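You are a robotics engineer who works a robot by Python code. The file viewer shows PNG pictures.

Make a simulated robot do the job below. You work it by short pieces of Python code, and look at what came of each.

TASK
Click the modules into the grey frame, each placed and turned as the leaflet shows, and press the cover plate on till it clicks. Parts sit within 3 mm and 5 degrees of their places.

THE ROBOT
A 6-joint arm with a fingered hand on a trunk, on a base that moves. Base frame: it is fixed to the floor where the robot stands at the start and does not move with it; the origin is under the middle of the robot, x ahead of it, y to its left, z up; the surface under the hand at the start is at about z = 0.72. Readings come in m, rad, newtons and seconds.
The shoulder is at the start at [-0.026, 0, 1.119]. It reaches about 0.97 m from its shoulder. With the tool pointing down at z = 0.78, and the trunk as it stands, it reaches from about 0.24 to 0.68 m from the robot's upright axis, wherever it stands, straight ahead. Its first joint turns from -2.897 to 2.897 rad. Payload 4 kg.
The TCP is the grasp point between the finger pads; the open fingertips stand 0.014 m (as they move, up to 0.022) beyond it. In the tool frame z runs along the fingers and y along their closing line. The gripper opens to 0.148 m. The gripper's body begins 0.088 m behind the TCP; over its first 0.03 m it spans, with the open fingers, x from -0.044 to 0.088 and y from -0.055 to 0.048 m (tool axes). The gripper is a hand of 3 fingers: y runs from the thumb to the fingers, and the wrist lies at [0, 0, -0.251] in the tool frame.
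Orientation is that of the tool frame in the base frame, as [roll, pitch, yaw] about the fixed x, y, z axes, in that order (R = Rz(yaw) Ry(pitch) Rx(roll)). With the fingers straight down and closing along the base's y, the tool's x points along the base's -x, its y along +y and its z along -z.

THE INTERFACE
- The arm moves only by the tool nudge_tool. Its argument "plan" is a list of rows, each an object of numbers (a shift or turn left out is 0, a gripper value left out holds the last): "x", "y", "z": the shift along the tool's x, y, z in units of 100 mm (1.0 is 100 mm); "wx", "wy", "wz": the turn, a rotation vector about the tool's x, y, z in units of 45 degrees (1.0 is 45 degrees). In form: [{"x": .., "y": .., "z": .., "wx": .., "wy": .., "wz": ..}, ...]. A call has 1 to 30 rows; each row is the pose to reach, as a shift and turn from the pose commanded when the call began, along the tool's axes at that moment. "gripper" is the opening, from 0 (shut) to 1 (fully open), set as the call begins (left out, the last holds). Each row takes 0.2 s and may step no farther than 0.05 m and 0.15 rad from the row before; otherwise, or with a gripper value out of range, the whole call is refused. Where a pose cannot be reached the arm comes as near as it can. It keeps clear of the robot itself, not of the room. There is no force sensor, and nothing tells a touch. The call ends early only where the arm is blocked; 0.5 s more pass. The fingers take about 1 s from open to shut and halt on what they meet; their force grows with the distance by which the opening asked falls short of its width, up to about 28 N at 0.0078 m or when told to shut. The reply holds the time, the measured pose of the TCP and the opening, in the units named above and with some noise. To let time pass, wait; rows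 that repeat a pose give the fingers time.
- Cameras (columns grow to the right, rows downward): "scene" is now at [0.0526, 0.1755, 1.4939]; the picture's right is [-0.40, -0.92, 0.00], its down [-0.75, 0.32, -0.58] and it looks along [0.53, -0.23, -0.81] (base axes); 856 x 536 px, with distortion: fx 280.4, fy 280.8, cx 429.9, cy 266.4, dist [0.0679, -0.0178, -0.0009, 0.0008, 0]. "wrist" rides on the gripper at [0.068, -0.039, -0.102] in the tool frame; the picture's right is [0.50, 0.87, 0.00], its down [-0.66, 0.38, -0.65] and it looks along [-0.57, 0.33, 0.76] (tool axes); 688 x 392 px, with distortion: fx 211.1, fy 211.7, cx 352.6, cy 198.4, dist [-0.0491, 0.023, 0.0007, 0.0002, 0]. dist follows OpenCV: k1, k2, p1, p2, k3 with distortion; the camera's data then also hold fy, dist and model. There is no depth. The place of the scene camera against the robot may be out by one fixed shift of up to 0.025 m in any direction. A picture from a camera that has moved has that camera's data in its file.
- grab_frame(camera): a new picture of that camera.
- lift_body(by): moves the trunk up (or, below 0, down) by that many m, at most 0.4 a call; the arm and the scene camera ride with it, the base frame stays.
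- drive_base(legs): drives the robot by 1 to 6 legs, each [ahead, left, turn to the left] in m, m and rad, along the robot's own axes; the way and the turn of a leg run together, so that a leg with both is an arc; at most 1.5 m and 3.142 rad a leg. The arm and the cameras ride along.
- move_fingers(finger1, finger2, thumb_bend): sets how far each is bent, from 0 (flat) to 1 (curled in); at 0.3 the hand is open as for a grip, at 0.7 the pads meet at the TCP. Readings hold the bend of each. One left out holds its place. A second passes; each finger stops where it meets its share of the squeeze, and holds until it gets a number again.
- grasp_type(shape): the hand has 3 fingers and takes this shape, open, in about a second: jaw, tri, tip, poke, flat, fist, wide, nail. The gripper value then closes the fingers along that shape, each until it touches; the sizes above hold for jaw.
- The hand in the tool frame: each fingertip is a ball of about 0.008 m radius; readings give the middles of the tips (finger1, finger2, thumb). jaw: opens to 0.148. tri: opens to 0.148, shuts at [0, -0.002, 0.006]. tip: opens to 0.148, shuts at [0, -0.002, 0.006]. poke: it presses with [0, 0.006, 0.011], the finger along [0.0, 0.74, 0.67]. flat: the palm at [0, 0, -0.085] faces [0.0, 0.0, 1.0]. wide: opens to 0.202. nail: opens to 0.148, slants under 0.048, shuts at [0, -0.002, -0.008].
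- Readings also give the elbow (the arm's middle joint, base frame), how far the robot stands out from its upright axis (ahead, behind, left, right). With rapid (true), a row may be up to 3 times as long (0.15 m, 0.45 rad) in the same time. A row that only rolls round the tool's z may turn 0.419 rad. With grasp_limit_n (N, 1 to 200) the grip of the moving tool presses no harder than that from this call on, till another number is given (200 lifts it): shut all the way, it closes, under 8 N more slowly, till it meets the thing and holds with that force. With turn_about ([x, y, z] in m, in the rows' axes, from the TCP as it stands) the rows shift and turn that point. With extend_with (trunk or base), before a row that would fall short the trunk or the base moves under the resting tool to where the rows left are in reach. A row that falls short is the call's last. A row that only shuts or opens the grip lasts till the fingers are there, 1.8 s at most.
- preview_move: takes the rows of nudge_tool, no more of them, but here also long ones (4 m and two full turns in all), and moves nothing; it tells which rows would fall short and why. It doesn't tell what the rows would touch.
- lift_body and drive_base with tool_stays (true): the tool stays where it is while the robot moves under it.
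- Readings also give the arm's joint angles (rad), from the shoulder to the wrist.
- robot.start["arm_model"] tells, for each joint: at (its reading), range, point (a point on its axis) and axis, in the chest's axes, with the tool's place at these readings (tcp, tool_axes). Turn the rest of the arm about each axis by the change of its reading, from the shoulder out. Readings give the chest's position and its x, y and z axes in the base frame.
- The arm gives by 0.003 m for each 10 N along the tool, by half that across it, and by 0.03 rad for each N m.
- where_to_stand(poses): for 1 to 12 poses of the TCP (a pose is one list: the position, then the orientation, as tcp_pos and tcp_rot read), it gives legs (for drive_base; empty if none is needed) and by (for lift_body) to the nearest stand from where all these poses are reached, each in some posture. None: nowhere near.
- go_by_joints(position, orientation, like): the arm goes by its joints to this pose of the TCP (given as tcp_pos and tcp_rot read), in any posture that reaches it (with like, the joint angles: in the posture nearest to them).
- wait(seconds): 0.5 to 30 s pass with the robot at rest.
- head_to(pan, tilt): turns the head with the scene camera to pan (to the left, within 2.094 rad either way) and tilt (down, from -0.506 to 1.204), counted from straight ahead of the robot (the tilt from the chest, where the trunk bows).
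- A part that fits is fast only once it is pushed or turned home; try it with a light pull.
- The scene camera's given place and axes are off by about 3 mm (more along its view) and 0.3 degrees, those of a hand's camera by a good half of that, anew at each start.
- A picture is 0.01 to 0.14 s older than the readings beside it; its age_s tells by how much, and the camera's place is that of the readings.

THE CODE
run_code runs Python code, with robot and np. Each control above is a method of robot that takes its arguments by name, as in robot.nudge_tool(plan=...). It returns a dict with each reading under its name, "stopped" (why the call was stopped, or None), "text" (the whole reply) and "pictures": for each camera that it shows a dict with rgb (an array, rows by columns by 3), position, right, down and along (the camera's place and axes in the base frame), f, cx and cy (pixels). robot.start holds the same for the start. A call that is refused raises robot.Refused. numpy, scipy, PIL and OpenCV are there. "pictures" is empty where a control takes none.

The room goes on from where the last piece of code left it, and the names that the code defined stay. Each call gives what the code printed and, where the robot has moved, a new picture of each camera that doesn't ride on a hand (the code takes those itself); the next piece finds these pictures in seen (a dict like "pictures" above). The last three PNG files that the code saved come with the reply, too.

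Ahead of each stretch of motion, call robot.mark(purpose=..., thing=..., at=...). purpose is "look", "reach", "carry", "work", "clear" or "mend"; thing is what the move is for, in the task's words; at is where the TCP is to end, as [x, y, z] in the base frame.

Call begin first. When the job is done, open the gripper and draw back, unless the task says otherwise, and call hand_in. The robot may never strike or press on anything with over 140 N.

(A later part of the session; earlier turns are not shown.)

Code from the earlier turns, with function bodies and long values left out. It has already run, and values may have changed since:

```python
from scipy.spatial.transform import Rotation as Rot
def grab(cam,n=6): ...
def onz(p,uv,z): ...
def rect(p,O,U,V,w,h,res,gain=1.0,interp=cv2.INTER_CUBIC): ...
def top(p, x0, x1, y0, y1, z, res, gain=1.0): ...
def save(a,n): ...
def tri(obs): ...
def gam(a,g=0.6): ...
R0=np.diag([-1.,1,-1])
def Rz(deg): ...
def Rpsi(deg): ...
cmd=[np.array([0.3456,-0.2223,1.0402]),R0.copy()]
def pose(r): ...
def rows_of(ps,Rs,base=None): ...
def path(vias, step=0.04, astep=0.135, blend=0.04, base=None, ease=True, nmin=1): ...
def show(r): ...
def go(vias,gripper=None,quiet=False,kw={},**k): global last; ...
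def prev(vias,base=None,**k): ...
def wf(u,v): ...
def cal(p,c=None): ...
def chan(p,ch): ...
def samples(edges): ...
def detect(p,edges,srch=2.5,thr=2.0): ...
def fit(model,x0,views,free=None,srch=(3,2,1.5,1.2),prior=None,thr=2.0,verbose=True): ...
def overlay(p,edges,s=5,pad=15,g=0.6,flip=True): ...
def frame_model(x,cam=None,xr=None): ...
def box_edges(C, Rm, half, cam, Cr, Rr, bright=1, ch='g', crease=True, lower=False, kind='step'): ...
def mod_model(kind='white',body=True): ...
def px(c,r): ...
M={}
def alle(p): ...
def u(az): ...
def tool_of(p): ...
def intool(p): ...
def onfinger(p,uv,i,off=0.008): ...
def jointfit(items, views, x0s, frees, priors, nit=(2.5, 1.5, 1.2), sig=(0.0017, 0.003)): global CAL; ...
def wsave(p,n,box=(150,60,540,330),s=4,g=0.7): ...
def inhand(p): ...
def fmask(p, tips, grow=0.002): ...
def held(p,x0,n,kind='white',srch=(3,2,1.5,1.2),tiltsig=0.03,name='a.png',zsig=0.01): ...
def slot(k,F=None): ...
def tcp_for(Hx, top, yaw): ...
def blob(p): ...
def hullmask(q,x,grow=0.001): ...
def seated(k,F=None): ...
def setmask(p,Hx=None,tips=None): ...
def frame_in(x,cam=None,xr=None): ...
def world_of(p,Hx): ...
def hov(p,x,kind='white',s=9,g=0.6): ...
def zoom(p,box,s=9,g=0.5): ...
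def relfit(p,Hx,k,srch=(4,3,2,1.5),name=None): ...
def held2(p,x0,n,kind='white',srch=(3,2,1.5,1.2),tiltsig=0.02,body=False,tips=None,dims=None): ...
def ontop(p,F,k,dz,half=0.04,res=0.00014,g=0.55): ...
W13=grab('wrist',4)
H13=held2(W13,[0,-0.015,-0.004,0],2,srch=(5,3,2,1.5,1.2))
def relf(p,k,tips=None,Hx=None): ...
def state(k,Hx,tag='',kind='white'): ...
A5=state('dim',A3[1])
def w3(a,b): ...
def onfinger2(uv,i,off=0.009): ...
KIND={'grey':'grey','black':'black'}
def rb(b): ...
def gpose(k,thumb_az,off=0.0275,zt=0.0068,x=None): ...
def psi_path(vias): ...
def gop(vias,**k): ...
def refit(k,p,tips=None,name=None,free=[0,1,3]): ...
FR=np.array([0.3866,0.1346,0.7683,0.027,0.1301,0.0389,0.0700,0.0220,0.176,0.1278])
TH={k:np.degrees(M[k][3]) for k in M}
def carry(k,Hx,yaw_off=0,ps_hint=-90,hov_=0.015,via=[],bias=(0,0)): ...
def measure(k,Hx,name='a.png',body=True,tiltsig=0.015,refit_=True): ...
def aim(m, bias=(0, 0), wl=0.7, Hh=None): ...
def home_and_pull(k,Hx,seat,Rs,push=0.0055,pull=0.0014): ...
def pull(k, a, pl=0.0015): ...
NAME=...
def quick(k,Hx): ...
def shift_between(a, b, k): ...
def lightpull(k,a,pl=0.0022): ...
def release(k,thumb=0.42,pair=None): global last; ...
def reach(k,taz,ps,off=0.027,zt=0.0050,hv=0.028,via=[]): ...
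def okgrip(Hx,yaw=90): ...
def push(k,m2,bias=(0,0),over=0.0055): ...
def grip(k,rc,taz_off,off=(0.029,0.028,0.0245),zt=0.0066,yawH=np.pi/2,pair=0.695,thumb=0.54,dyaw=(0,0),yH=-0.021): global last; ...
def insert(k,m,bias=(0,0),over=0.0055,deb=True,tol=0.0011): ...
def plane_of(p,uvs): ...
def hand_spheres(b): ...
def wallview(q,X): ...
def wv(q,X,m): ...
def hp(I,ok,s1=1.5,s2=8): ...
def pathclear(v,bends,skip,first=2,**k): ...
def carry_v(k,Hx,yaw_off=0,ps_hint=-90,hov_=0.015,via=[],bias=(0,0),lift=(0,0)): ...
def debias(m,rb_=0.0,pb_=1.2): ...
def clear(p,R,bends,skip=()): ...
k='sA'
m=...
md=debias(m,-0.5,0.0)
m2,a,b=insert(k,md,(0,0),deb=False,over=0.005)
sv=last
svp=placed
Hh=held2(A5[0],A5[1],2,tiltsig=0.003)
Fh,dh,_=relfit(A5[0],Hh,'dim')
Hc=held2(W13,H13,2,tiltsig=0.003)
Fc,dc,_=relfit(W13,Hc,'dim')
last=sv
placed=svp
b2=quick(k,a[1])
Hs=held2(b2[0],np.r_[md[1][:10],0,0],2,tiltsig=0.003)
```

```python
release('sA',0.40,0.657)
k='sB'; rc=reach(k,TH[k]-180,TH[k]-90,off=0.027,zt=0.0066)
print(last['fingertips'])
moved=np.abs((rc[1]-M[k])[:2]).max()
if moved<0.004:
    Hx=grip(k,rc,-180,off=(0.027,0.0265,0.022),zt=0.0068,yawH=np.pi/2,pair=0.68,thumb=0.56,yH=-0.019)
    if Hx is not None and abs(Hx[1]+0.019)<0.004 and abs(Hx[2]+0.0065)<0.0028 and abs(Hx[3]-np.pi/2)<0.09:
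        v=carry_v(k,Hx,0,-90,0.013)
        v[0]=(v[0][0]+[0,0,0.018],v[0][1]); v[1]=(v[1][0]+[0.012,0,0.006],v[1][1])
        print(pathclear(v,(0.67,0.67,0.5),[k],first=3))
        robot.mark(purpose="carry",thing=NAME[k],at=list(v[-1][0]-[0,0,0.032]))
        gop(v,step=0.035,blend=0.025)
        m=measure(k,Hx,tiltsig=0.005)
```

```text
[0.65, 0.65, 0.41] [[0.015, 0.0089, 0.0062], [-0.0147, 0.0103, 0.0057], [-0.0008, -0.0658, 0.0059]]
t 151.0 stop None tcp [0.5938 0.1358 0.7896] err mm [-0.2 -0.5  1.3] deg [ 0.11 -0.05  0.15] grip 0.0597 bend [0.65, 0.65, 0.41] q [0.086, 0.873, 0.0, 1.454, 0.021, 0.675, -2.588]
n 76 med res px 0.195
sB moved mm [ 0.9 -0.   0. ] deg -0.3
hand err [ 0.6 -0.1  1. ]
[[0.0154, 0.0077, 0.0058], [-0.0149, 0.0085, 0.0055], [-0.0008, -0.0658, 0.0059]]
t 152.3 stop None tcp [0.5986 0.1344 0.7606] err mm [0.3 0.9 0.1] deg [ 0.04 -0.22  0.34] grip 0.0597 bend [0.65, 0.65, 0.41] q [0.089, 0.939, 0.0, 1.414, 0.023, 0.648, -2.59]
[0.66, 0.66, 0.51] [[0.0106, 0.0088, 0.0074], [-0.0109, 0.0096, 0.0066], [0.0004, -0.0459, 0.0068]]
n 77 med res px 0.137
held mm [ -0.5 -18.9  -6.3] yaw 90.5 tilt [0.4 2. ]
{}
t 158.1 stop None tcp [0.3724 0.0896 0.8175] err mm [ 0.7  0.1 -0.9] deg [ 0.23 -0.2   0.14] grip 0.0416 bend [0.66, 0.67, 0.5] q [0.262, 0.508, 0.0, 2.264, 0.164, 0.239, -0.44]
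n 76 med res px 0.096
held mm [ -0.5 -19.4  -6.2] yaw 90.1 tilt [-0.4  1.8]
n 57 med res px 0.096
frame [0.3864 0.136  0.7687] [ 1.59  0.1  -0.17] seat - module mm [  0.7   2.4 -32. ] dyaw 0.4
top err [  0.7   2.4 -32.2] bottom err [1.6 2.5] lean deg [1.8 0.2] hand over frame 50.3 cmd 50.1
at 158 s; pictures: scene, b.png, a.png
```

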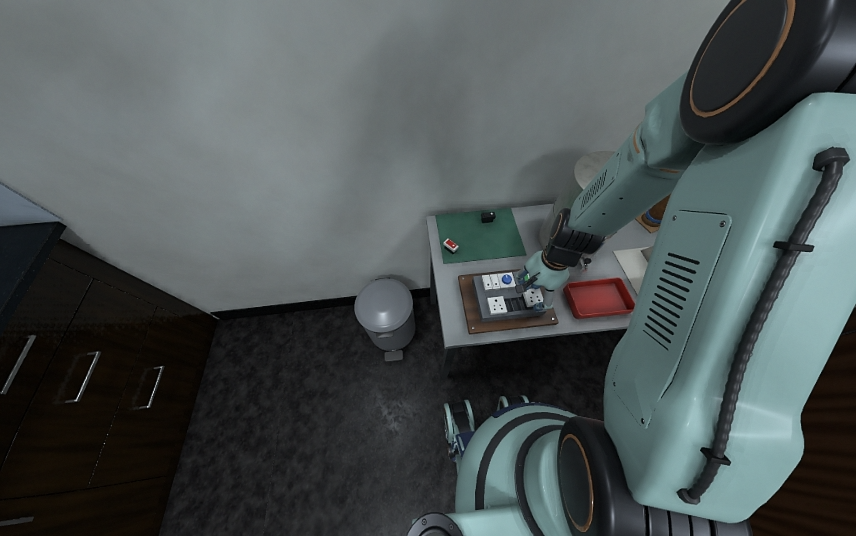

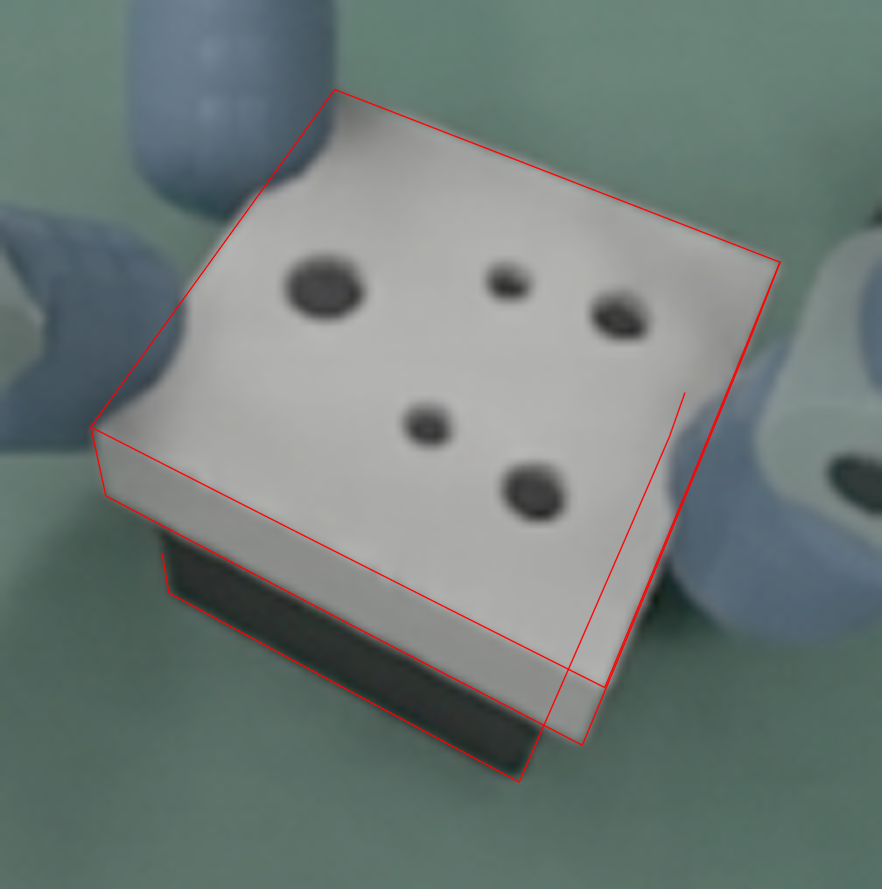

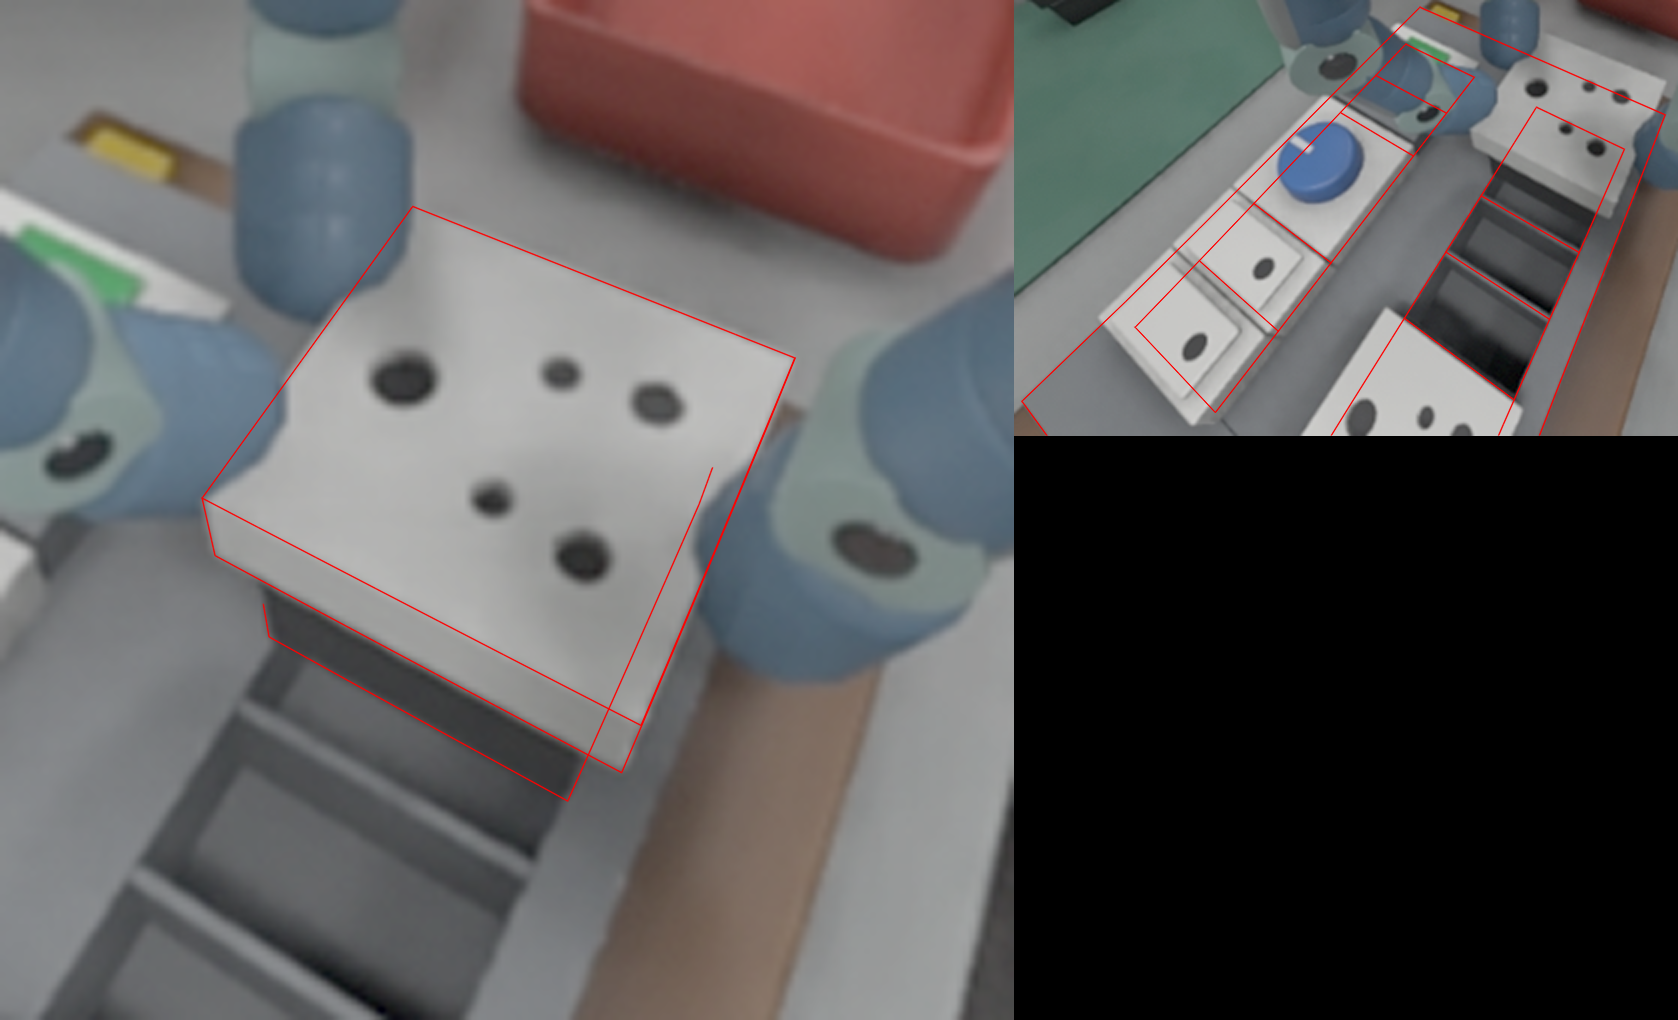

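```python
def insert(k,m,bias=(0,0),over=0.005,tol=0.0011,pl=0.0028,lim=0.0128):
    bias=np.array(bias,float)
    seat,Rs=aim(m,bias,wl=0.6)
    go([(seat+[0,0,0.029],Rs),(seat+[0,0,0.0215],Rs)],step=0.006,blend=0.002,quiet=True)
    m2=measure(k,m[1],refit_=False,name=None)
    if np.abs(m2[3][:2]+bias).max()>tol: print('off, stop'); return m2,None,None
    a=push(k,m2,bias,over)
    if a[3]+m[1][2]>lim: print('not down'); return m2,a,None
    return m2,a,lightpull(k,a,pl)
md=debias(m,0.0,0.8)
m2,a,b=insert(k,md,(0,-0.0001))
if b:
  for x in(a,b):
    Hs=held2(x[0],np.r_[md[1][:10],0,0],2,tiltsig=0.003); relfit(x[0],Hs,k)
```

```text
n 51 med res px 0.107
frame [0.3856 0.1363 0.7684] [ 1.63  0.1  -0.05] seat - module mm [  0.3  -0.2 -21.1] dyaw 0.3
top err [  0.3  -0.2 -21.3] bottom err [ 0.6 -0. ] lean deg [0.5 0.4] hand over frame 39.5 cmd 39.4
t 160.8 stop None tcp [0.3734 0.092  0.7867] err mm [0.4 0.2 6.5] deg [0.05 0.19 0.09] grip 0.0414 bend [0.67, 0.67, 0.5] q [0.253, 0.604, 0.0, 2.246, 0.248, 0.157, -0.524]
[[0.0104, 0.0092, 0.0056], [-0.0093, 0.0081, 0.0064], [0.0001, -0.0471, 0.0072]]
hand over frame 17.2 cmd 11.9  deflection 5.3  held top 11.0
hand over frame 18.7 cmd 20.0  deflection -1.3  held top 12.5
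top shifted mm [-0.14  0.  ] match 0.994
n 55 med res px 0.091
held mm [ -0.4 -19.7  -4.8] yaw 90.2 tilt [-0.2 -0. ]
n 47 med res px 0.102
frame [0.3862 0.1358 0.7681] [ 1.45  0.33 -0.03] seat - module mm [ 0.1 -0.4 -0.3] dyaw -0.4
n 54 med res px 0.086
held mm [ -0.4 -19.3  -6.6] yaw 90.3 tilt [-0.3  0. ]
n 47 med res px 0.096
frame [0.3863 0.1355 0.7682] [ 1.47  0.47 -0.06] seat - module mm [ 0.1 -0.3  0. ] dyaw -0.3
at 162 s; pictures: scene, b.png
```

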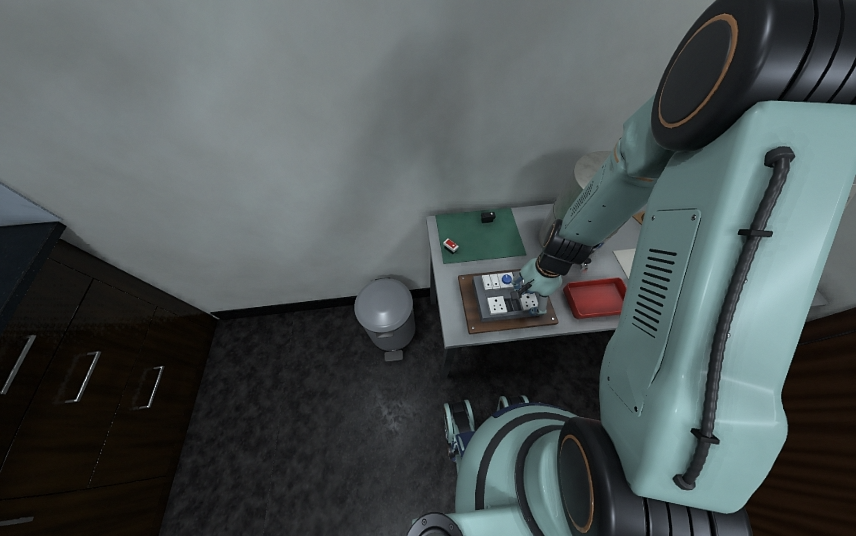

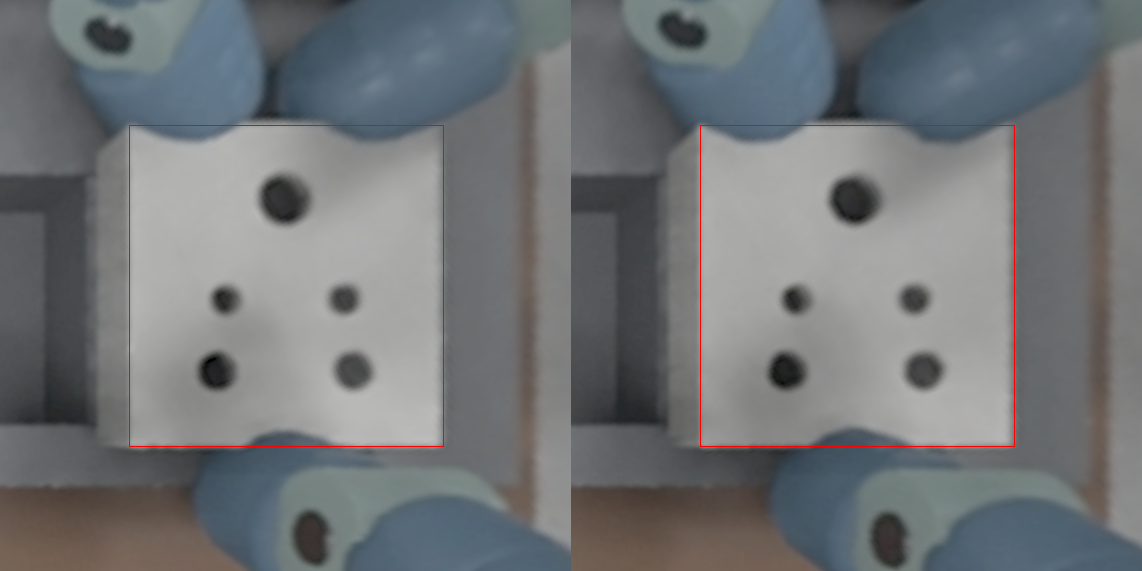

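```python
release('sB',0.395,0.662)
k='red'; rc=reach(k,TH[k]+180,TH[k]-90,off=0.028,zt=0.0064)
print(last['fingertips'])
moved=np.abs((rc[1]-M[k])[:2]).max()
if moved<0.004:
    Hx=grip(k,rc,180,off=(0.0285,0.028,0.024),zt=0.0064)
    if okgrip(Hx):
        v=carry_v(k,Hx,0,-90,0.016,bias=(0.0008,0.0018))
        v[0]=(v[0][0]+[0,0,0.012],v[0][1]); v[1]=(v[1][0]+[0.006,0,0.003],v[1][1])
        robot.mark(purpose="carry",thing=NAME[k],at=list(v[-1][0]-[0,0,0.035]))
        gop(v,step=0.035,blend=0.025)
        m=measure(k,Hx,tiltsig=0.008)
```

```text
[0.65, 0.67, 0.4] [[0.0128, 0.009, 0.0068], [-0.0104, 0.0092, 0.006], [-0.0003, -0.0673, 0.0061]]
t 165.5 stop None tcp [0.5959 0.29   0.7883] err mm [ 0.1 -0.3  0.2] deg [-0.19 -0.05 -0.07] grip 0.0614 bend [0.66, 0.66, 0.4] q [-0.176, 0.897, 0.0, 1.408, -0.044, 0.702, -0.515]
n 66 med res px 0.209
red moved mm [ 0.7 -0.5  0. ] deg 0.2
hand err [ 0.  -0.8  0.6]
[[0.0131, 0.0079, 0.0064], [-0.0129, 0.0084, 0.0061], [-0.0001, -0.0674, 0.0054]]
t 166.9 stop None tcp [0.5941 0.2883 0.7604] err mm [0.6 0.2 0.3] deg [-0.11 -0.22  0.27] grip 0.0614 bend [0.66, 0.66, 0.4] q [-0.173, 0.946, 0.0, 1.4, -0.044, 0.656, -0.524]
[0.67, 0.67, 0.5] [[0.0093, 0.008, 0.0075], [-0.0089, 0.0075, 0.007], [-0.0004, -0.0469, 0.0072]]
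n 62 med res px 0.179
held mm [ -1.5 -19.7  -5. ] yaw 90.5 tilt [-0.1  2. ]
t 170.8 stop None tcp [0.3729 0.1235 0.8197] err mm [ 0.4  0.1 -0.4] deg [ 0.17 -0.03  0.07] grip 0.0412 bend [0.68, 0.68, 0.5] q [0.171, 0.496, 0.0, 2.285, 0.113, 0.225, -0.3]
n 54 med res px 0.212
held mm [ -1.2 -20.1  -5.5] yaw 91.1 tilt [0.2 1.5]
n 50 med res px 0.1
frame [0.3873 0.1367 0.7679] [ 1.53  0.24 -0.04] seat - module mm [ -0.1   0.8 -34.2] dyaw -0.6
top err [ -0.1   0.8 -34.3] bottom err [0.7 0.8] lean deg [ 1.5 -0.1] hand over frame 51.7 cmd 51.8
at 171 s; pictures: scene, b.png, a.png
```

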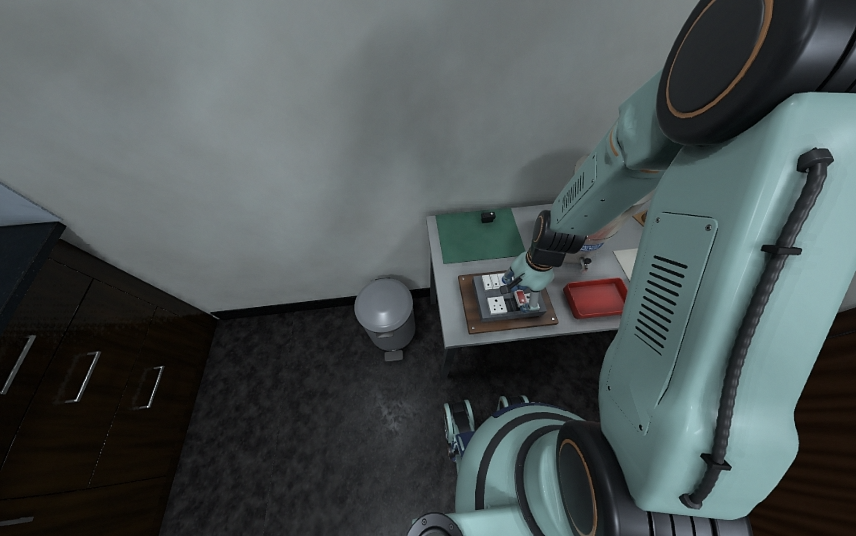

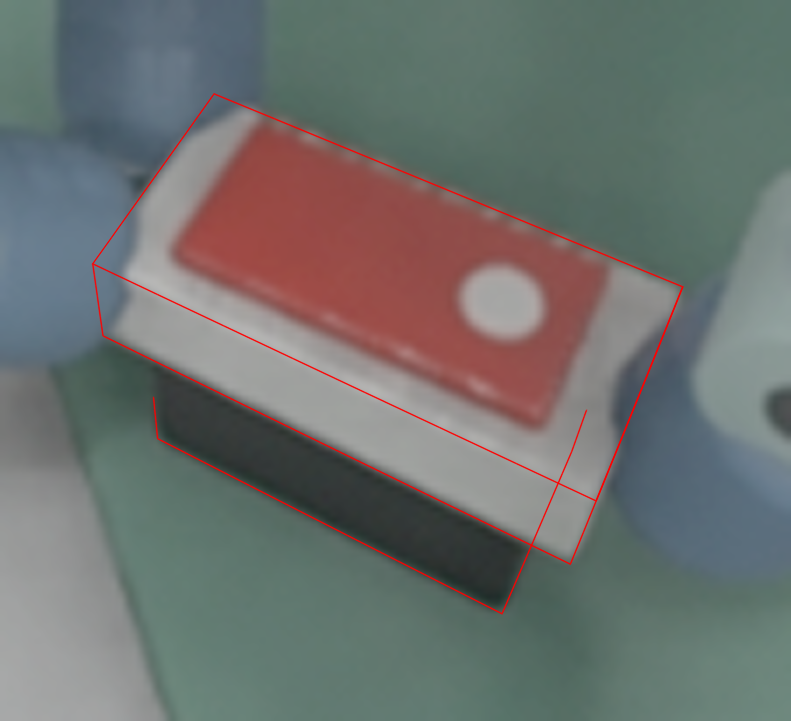

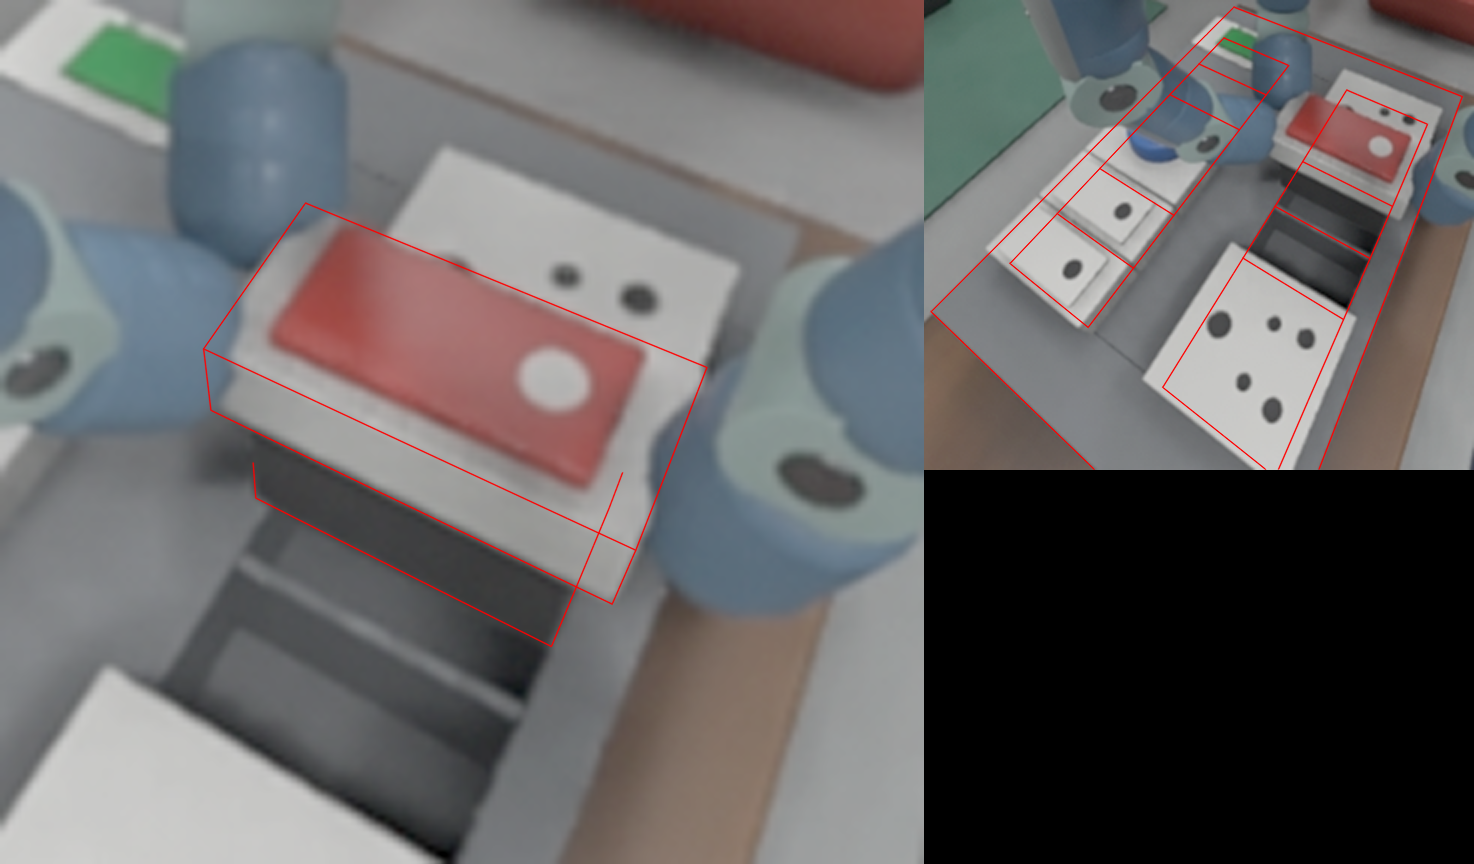

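```python
def held3(p,Hx,zb,kind='white'):
    q=inhand(p); q['mask']=fmask(p,last['fingertips'],-0.0015)
    base=mod_model(kind)
    def f(x):
        y=x.copy(); y[9]=y[2]-y[6]-zb; return y
    x=fit(lambda x,c_,xr:base(f(x),c_,f(xr)),Hx,[q],free=[0,1,2,3,4,5,6,7,8,10,11],srch=(2,1.5,1.2),prior=[.01,.01,.003,.2,.0004,.0003,.001,.0005,.0004,1,.008,.012],thr=1.0)
    x=f(x); print(np.round(x[:3]*1e3,1),np.round(np.degrees(x[[3,10,11]]),1),np.round(x[4:10]*1e3,1)); return x
Hr=held3(m[0],np.r_[m[1][:10],0,0.02],-0.0382)
save(hov(m[0],Hr,s=8,g=0.5),'a.png')
F,d,dy=relfit(m[0],Hr,k)
```

```text
n 62 med res px 0.092
[ -0.7 -20.2  -6.6] [91.  -0.   0.8] [44.8 21.5 11.1 37.4 18.5 20.6]
n 50 med res px 0.1
frame [0.3873 0.1367 0.7679] [ 1.53  0.24 -0.04] seat - module mm [ -0.    1.3 -33.2] dyaw -0.5
at 171 s; pictures: a.png
```

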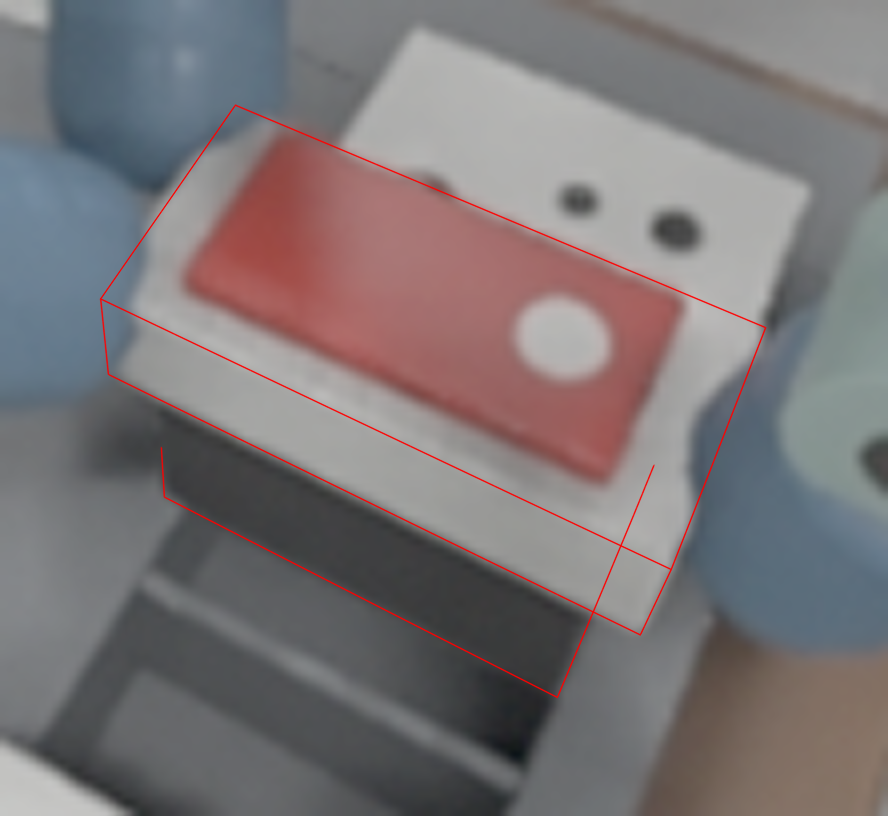

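```python
def remeas(p,Hh,k):
    F,d,dy=relfit(p,Hh,k); t,R=tool_of(p); Hw=R@R0.T; Rm=Hw@Rot.from_euler('xyz',[Hh[10],Hh[11],Hh[3]]).as_matrix()
    Rf=Rot.from_rotvec([F[10],F[11],0]).as_matrix(); d=d+(Rf@(slot(k,F)-F[:3])-(slot(k,F)-F[:3]))
    return p,Hh,F,d,dy,Rf.T@Rm[:,2]
def enter(k,m,bias):
    bias=np.array(bias,float); seat,Rs=aim(m,bias,wl=0.6)
    go([(seat+[0,0,0.030],Rs),(seat+[0,0,0.0228],Rs)],step=0.006,blend=0.002,quiet=True)
    m2=measure(k,m[1],refit_=False,name=None)
    if np.abs(m2[3][:2]+bias).max()>0.0012: print('off, stop'); return None
    xy=cmd[0][:2]+m2[3][:2]+m2[5][:2]*0.012+bias
    R=Rz(m2[4]*0.7)@cmd[1]; xy=xy+((np.eye(3)-Rz(m2[4]*0.7))@cmd[1]@R0.T@m[1][:3])[:2]
    go([(np.r_[xy,cmd[0][2]-0.0012],R),(np.r_[xy,cmd[0][2]-0.0155],R)],step=0.005,blend=0,quiet=True)
    m3=measure(k,m[1],refit_=False,name='a.png')
    m3def=tool_of(m3[0])[0][2]-m3[2][2]-(cmd[0][2]-FR[2]); print('deflection',m3def)
    return m3 if m3def<0.0016 else False
def finish(k,m3,bias=(0,0),pl=0.0026):
    robot.mark(purpose="work",thing=NAME[k],at=list(cmd[0]-[0,0,0.008]))
    xy=cmd[0][:2]+np.clip(m3[3][:2]+bias,-0.0005,0.0005)
    go([(np.r_[xy,FR[2]+0.0120],cmd[1])],step=0.004,quiet=True); print(last['fingertips'])
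    a=quick(k,m3[1])
    if a[3]+m3[1][2]>0.0122: print('not down'); return a,None
    return a,lightpull(k,a,pl)
m3=enter(k,remeas(m[0],Hr,k),(0,0.00035))
if m3: a,b=finish(k,m3,(0,0.0001))
```

```text
n 50 med res px 0.1
frame [0.3873 0.1367 0.7679] [ 1.53  0.24 -0.04] seat - module mm [ -0.    1.3 -33.2] dyaw -0.5
n 49 med res px 0.105
frame [0.3873 0.1352 0.7687] [ 1.68  0.58 -0.01] seat - module mm [ -0.2  -0.4 -23.8] dyaw -0.0
top err [ -0.2  -0.4 -23.9] bottom err [-0. -0.] lean deg [0.4 0.6] hand over frame 42.5 cmd 41.3
n 39 med res px 0.145
frame [0.3868 0.1362 0.7694] [ 1.62 -0.1   0.06] seat - module mm [ 0.3 -0.1 -8.1] dyaw -0.1
top err [ 0.3 -0.1 -8. ] bottom err [ 0.5 -0.1] lean deg [ 0.3 -0. ] hand over frame 26.8 cmd 25.8
deflection 0.0009545134978784509
[[0.0091, 0.0081, 0.0066], [-0.0082, 0.0078, 0.0054], [0.0001, -0.0476, 0.0072]]
hand over frame 16.7 cmd 12.0  deflection 4.7  held top 10.2
hand over frame 17.9 cmd 19.3  deflection -1.4  held top 11.3
top shifted mm [ 0.   -0.14] match 0.982
at 176 s; pictures: scene, a.png, b.png
```

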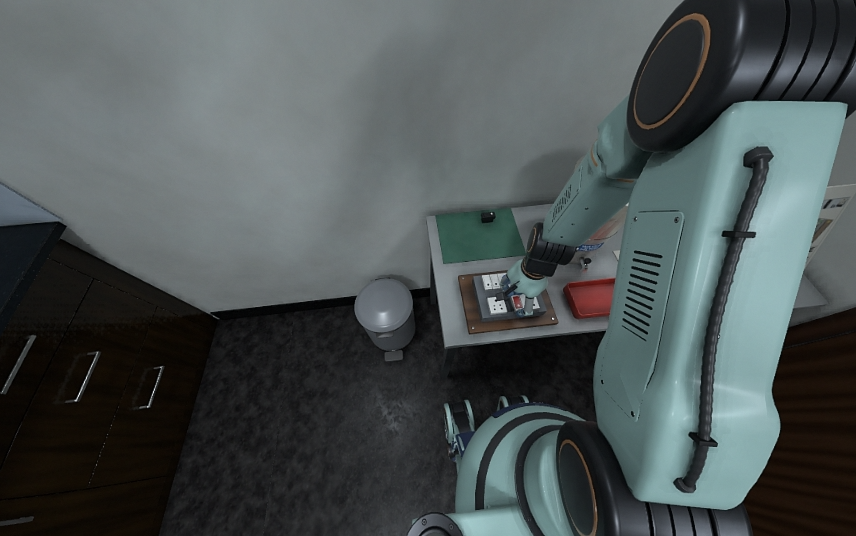

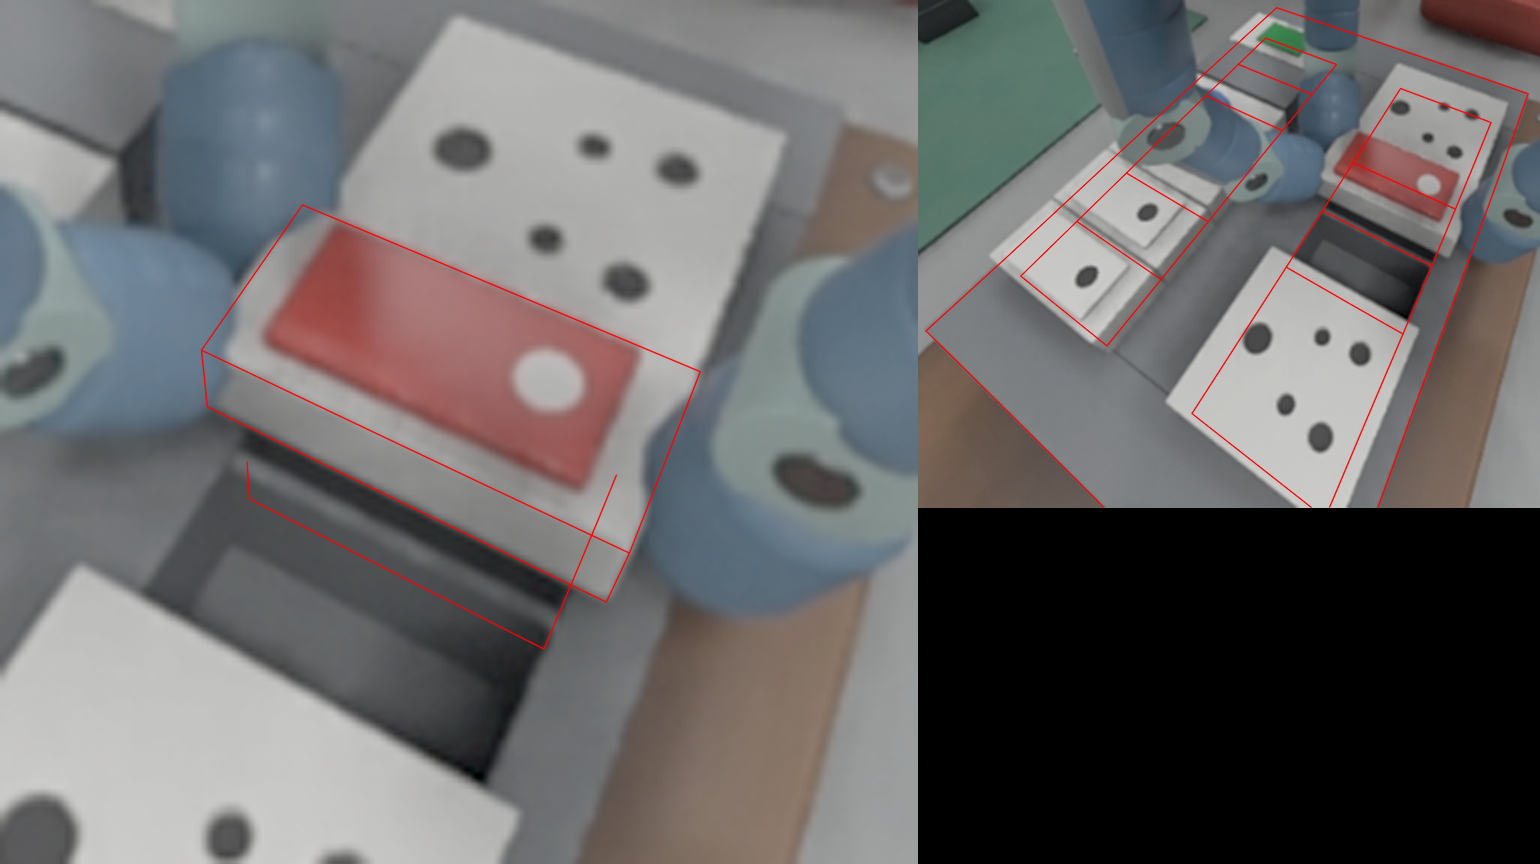

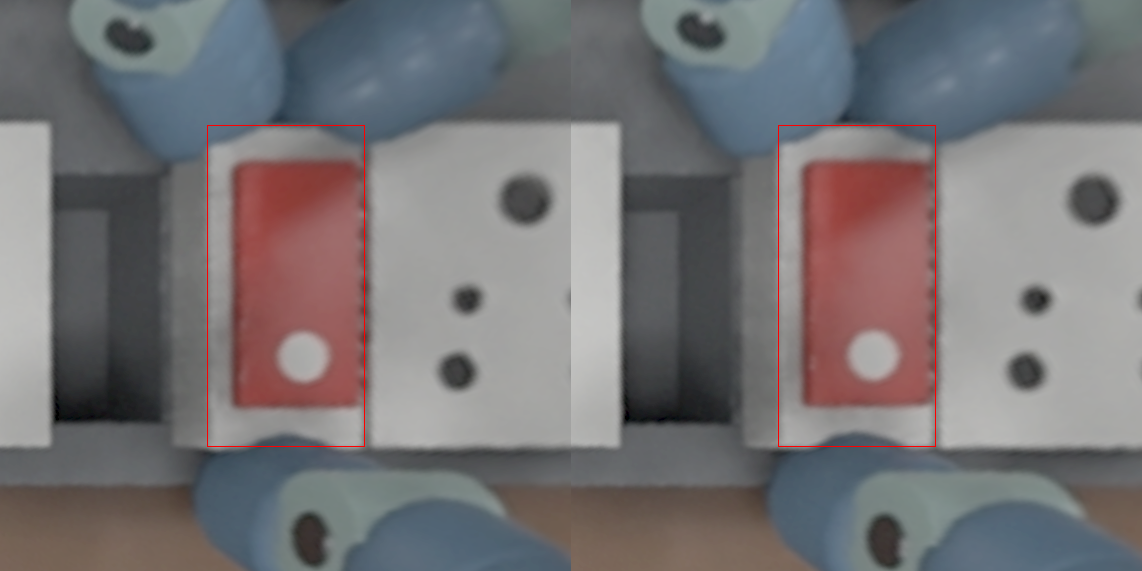

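```python
k='black'
print(clear(*gpose(k,TH[k]+180,0.028,0.0064),(0.662,0.662,0.395),['red']))
release('red',0.395,0.665)
g,_=gpose(k,TH[k]+180,0.028,0.0064)
rc=reach(k,TH[k]+180,TH[k]-90,off=0.028,zt=0.0064,via=[(np.array([0.60,0.15,0.82]),-15)])
print(last['fingertips']); wsave(rc[0],'b.png',s=3,g=0.5)
```

```text
{'wall': 2.3, 'black': 5.0}
[0.66, 0.66, 0.4] [[0.0137, 0.0087, 0.0062], [-0.0128, 0.0083, 0.0056], [0.0009, -0.0675, 0.0054]]
t 180.3 stop None tcp [0.6796 0.1591 0.789 ] err mm [-1.1  0.6  0.9] deg [0.09 0.06 0.1 ] grip 0.061 bend [0.66, 0.66, 0.4] q [0.04, 1.091, 0.0, 0.963, 0.01, 0.951, -1.689]
n 46 med res px 0.177
black moved mm [-1.2 -0.4  0. ] deg -2.4
hand err [-0.7  0.8  0.1]
[[0.0129, 0.0084, 0.0061], [-0.0131, 0.0071, 0.0058], [0.0009, -0.0675, 0.0054]]
at 180 s; pictures: scene, a.png, b.png
```

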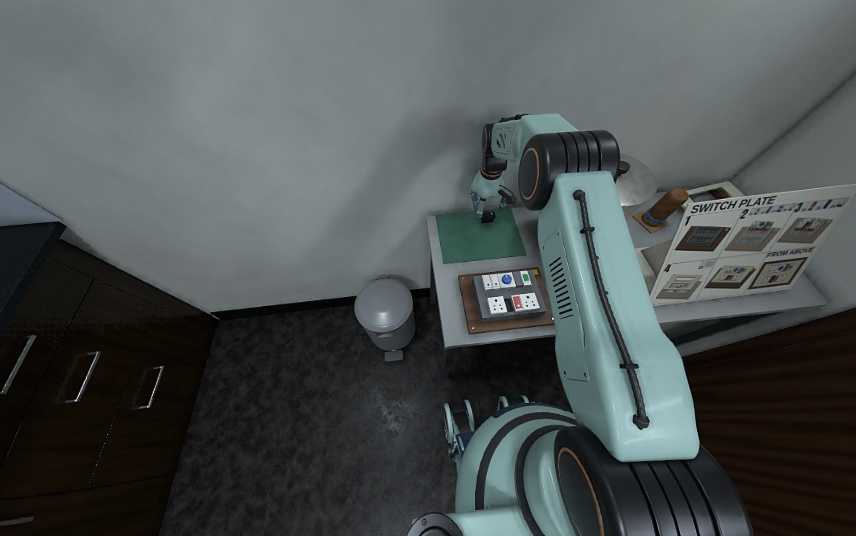

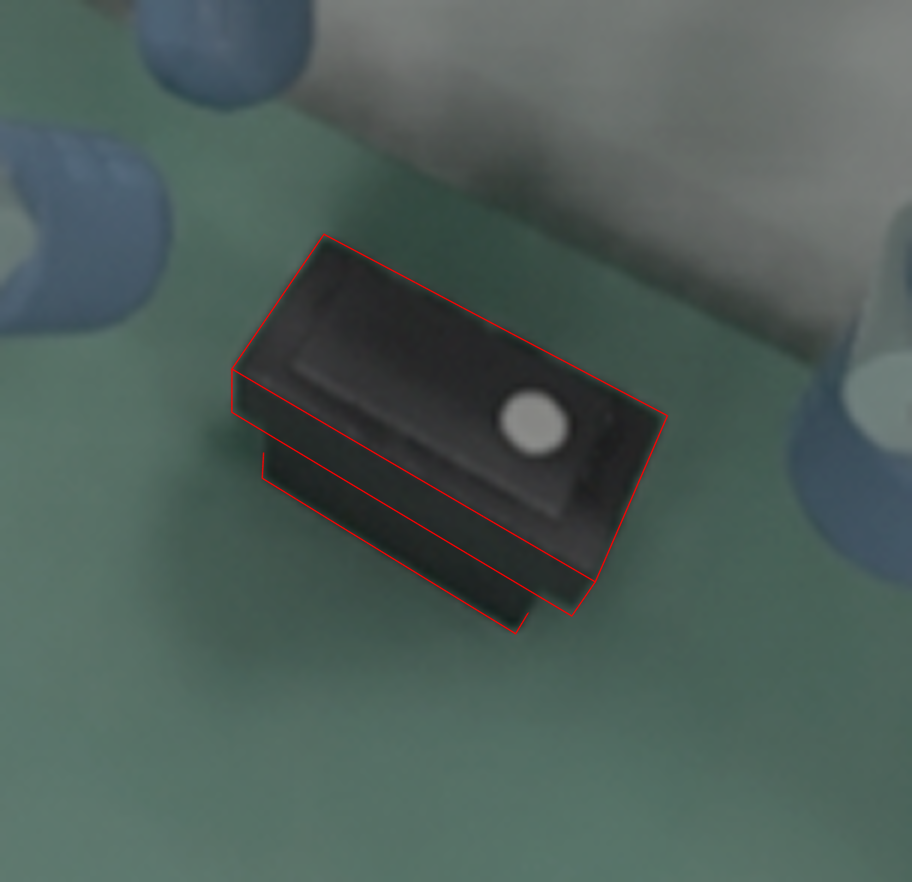

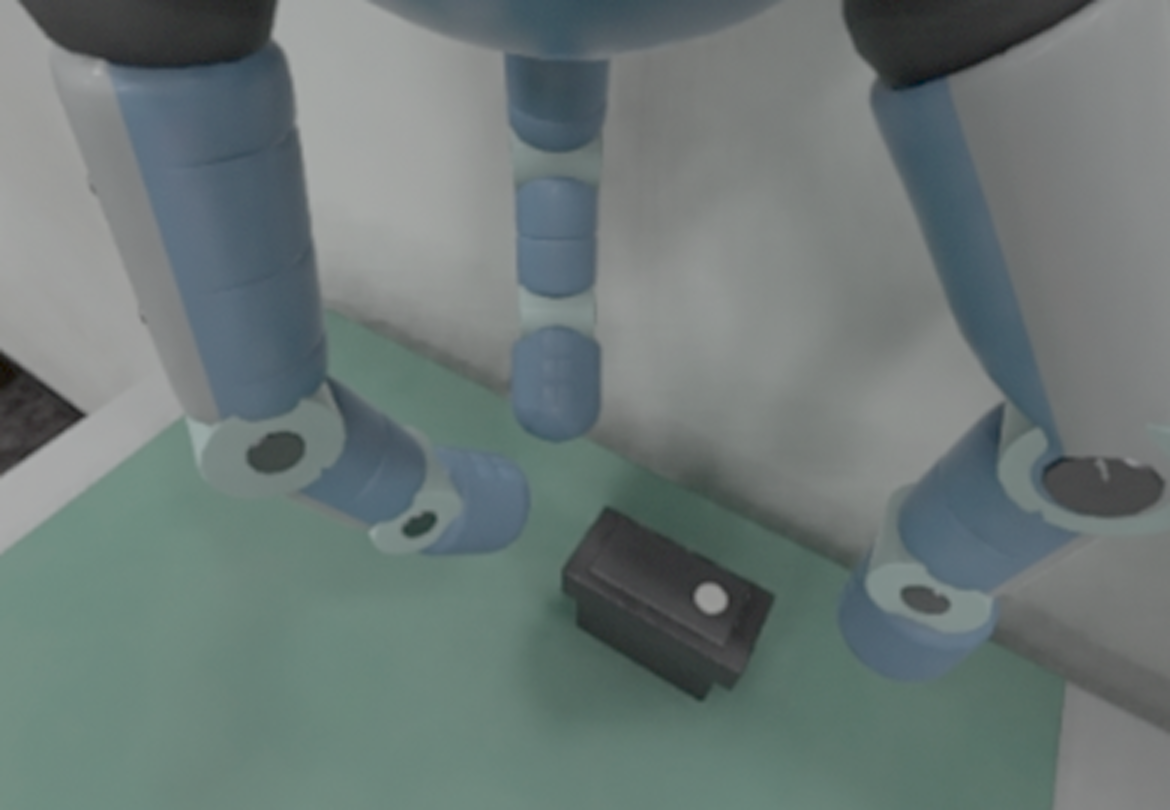

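```python
robot.mark(purpose="reach",thing=NAME[k],at=[0.681,0.154,0.76])
Hx=grip(k,rc,180,off=(0.0285,0.028,0.024),zt=0.0064)
print(Hx,okgrip(Hx))
```

```text
t 181.7 stop None tcp [0.6821 0.1544 0.7593] err mm [ 0.6  1.  -0.8] deg [ 0.09 -0.05  0.21] grip 0.061 bend [0.66, 0.66, 0.4] q [0.047, 1.15, 0.0, 0.922, 0.01, 0.93, -1.658]
[0.67, 0.68, 0.5] [[0.0085, 0.008, 0.007], [-0.0092, 0.0082, 0.0064], [0.0002, -0.0477, 0.0077]]
n 38 med res px 0.042
held mm [ -2.  -19.7  -6.2] yaw 91.3 tilt [-1.1  1.8]
[-0.00199764 -0.0197076  -0.00623904  1.59425585  0.0448      0.0215
  0.0118      0.037       0.0185      0.019      -0.01884471  0.0319881 ] True
at 183 s; pictures: scene, b.png
```

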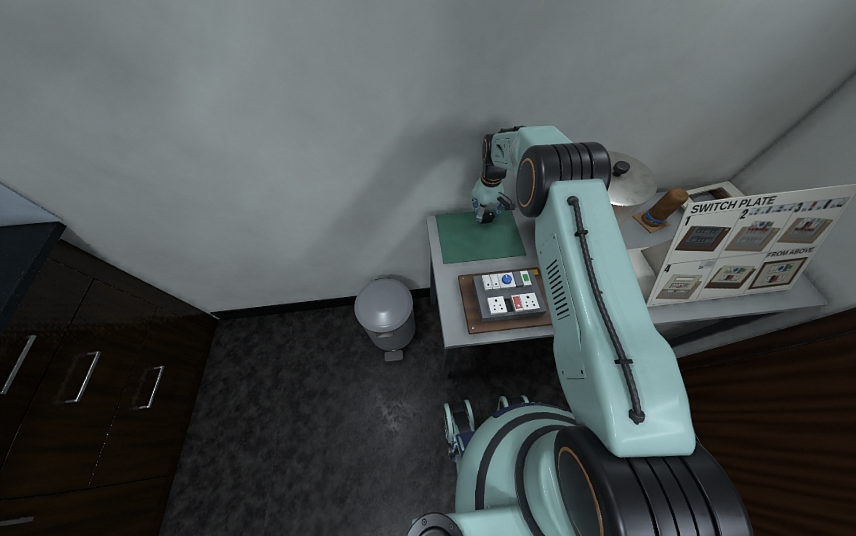

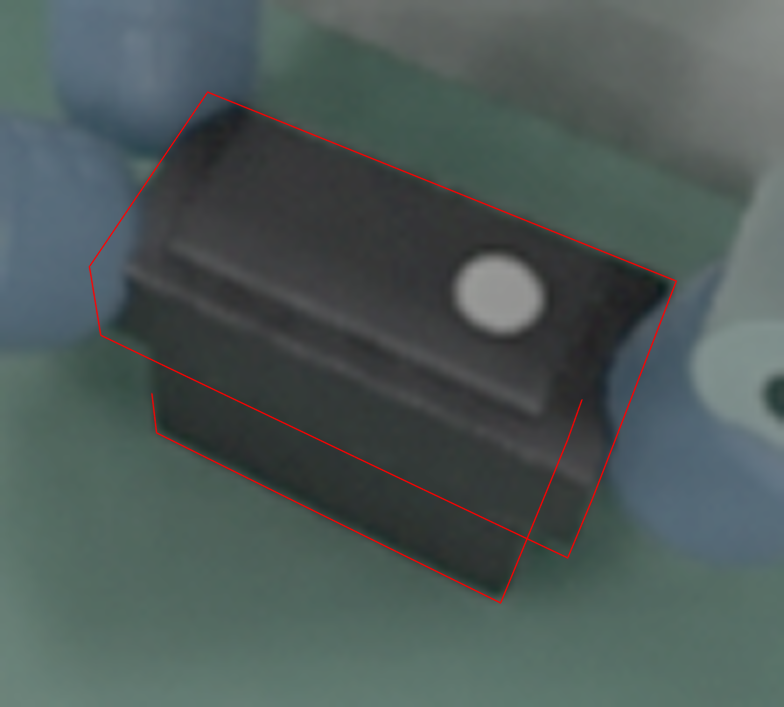

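```python
p=grab('wrist',6)
Hx3=held3(p,Hx,-0.038,'black')
save(hov(p,Hx3,'white',s=7,g=0.5),'b.png')
```

```text
n 47 med res px 0.077
[ -1.6 -19.6  -6.6] [91.6 -1.1  1.6] [44.9 21.3  9.9 37.1 18.5 21.5]
at 183 s; pictures: b.png
```

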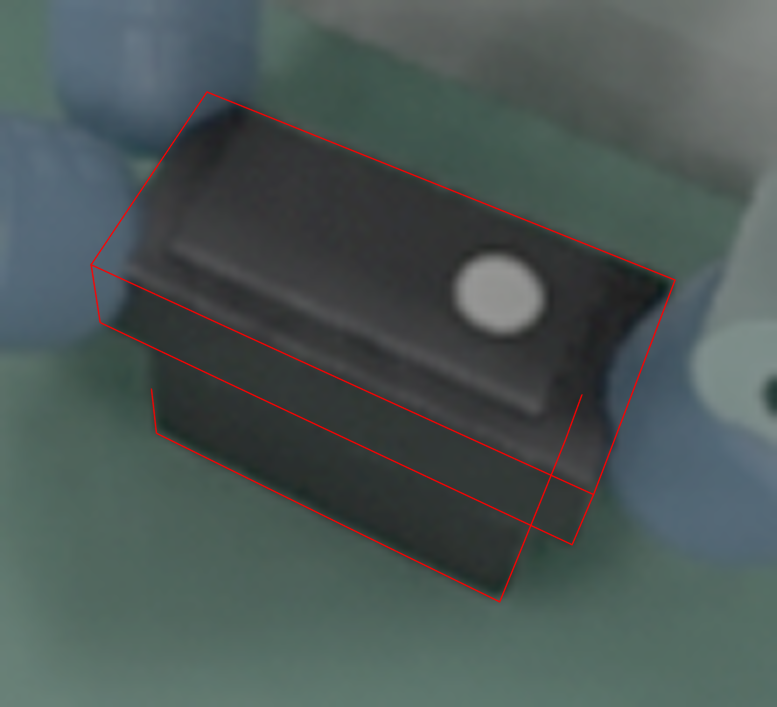

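```python
KIND['black']='white'
try:
    Hw_=held2(p,Hx,1,'white',body=True,srch=(1.5,1.2),tiltsig=0.01)
finally:
    KIND['black']='black'
q=inhand(p)
# rectified top view in the hand frame
C=np.array([Hx[0],Hx[1],Hx[2]])
im=gam(rect(cal(q),C+[-0.02,0.03,0],np.array([1,0,0.]),np.array([0,-1,0.]),0.04,0.06,0.00007),0.5)
save(im,'a.png')
```

```text
n 39 med res px 0.061
held mm [ -0.5 -19.   -8.1] yaw 91.2 tilt [0.5 2.3]
at 183 s; pictures: a.png
```

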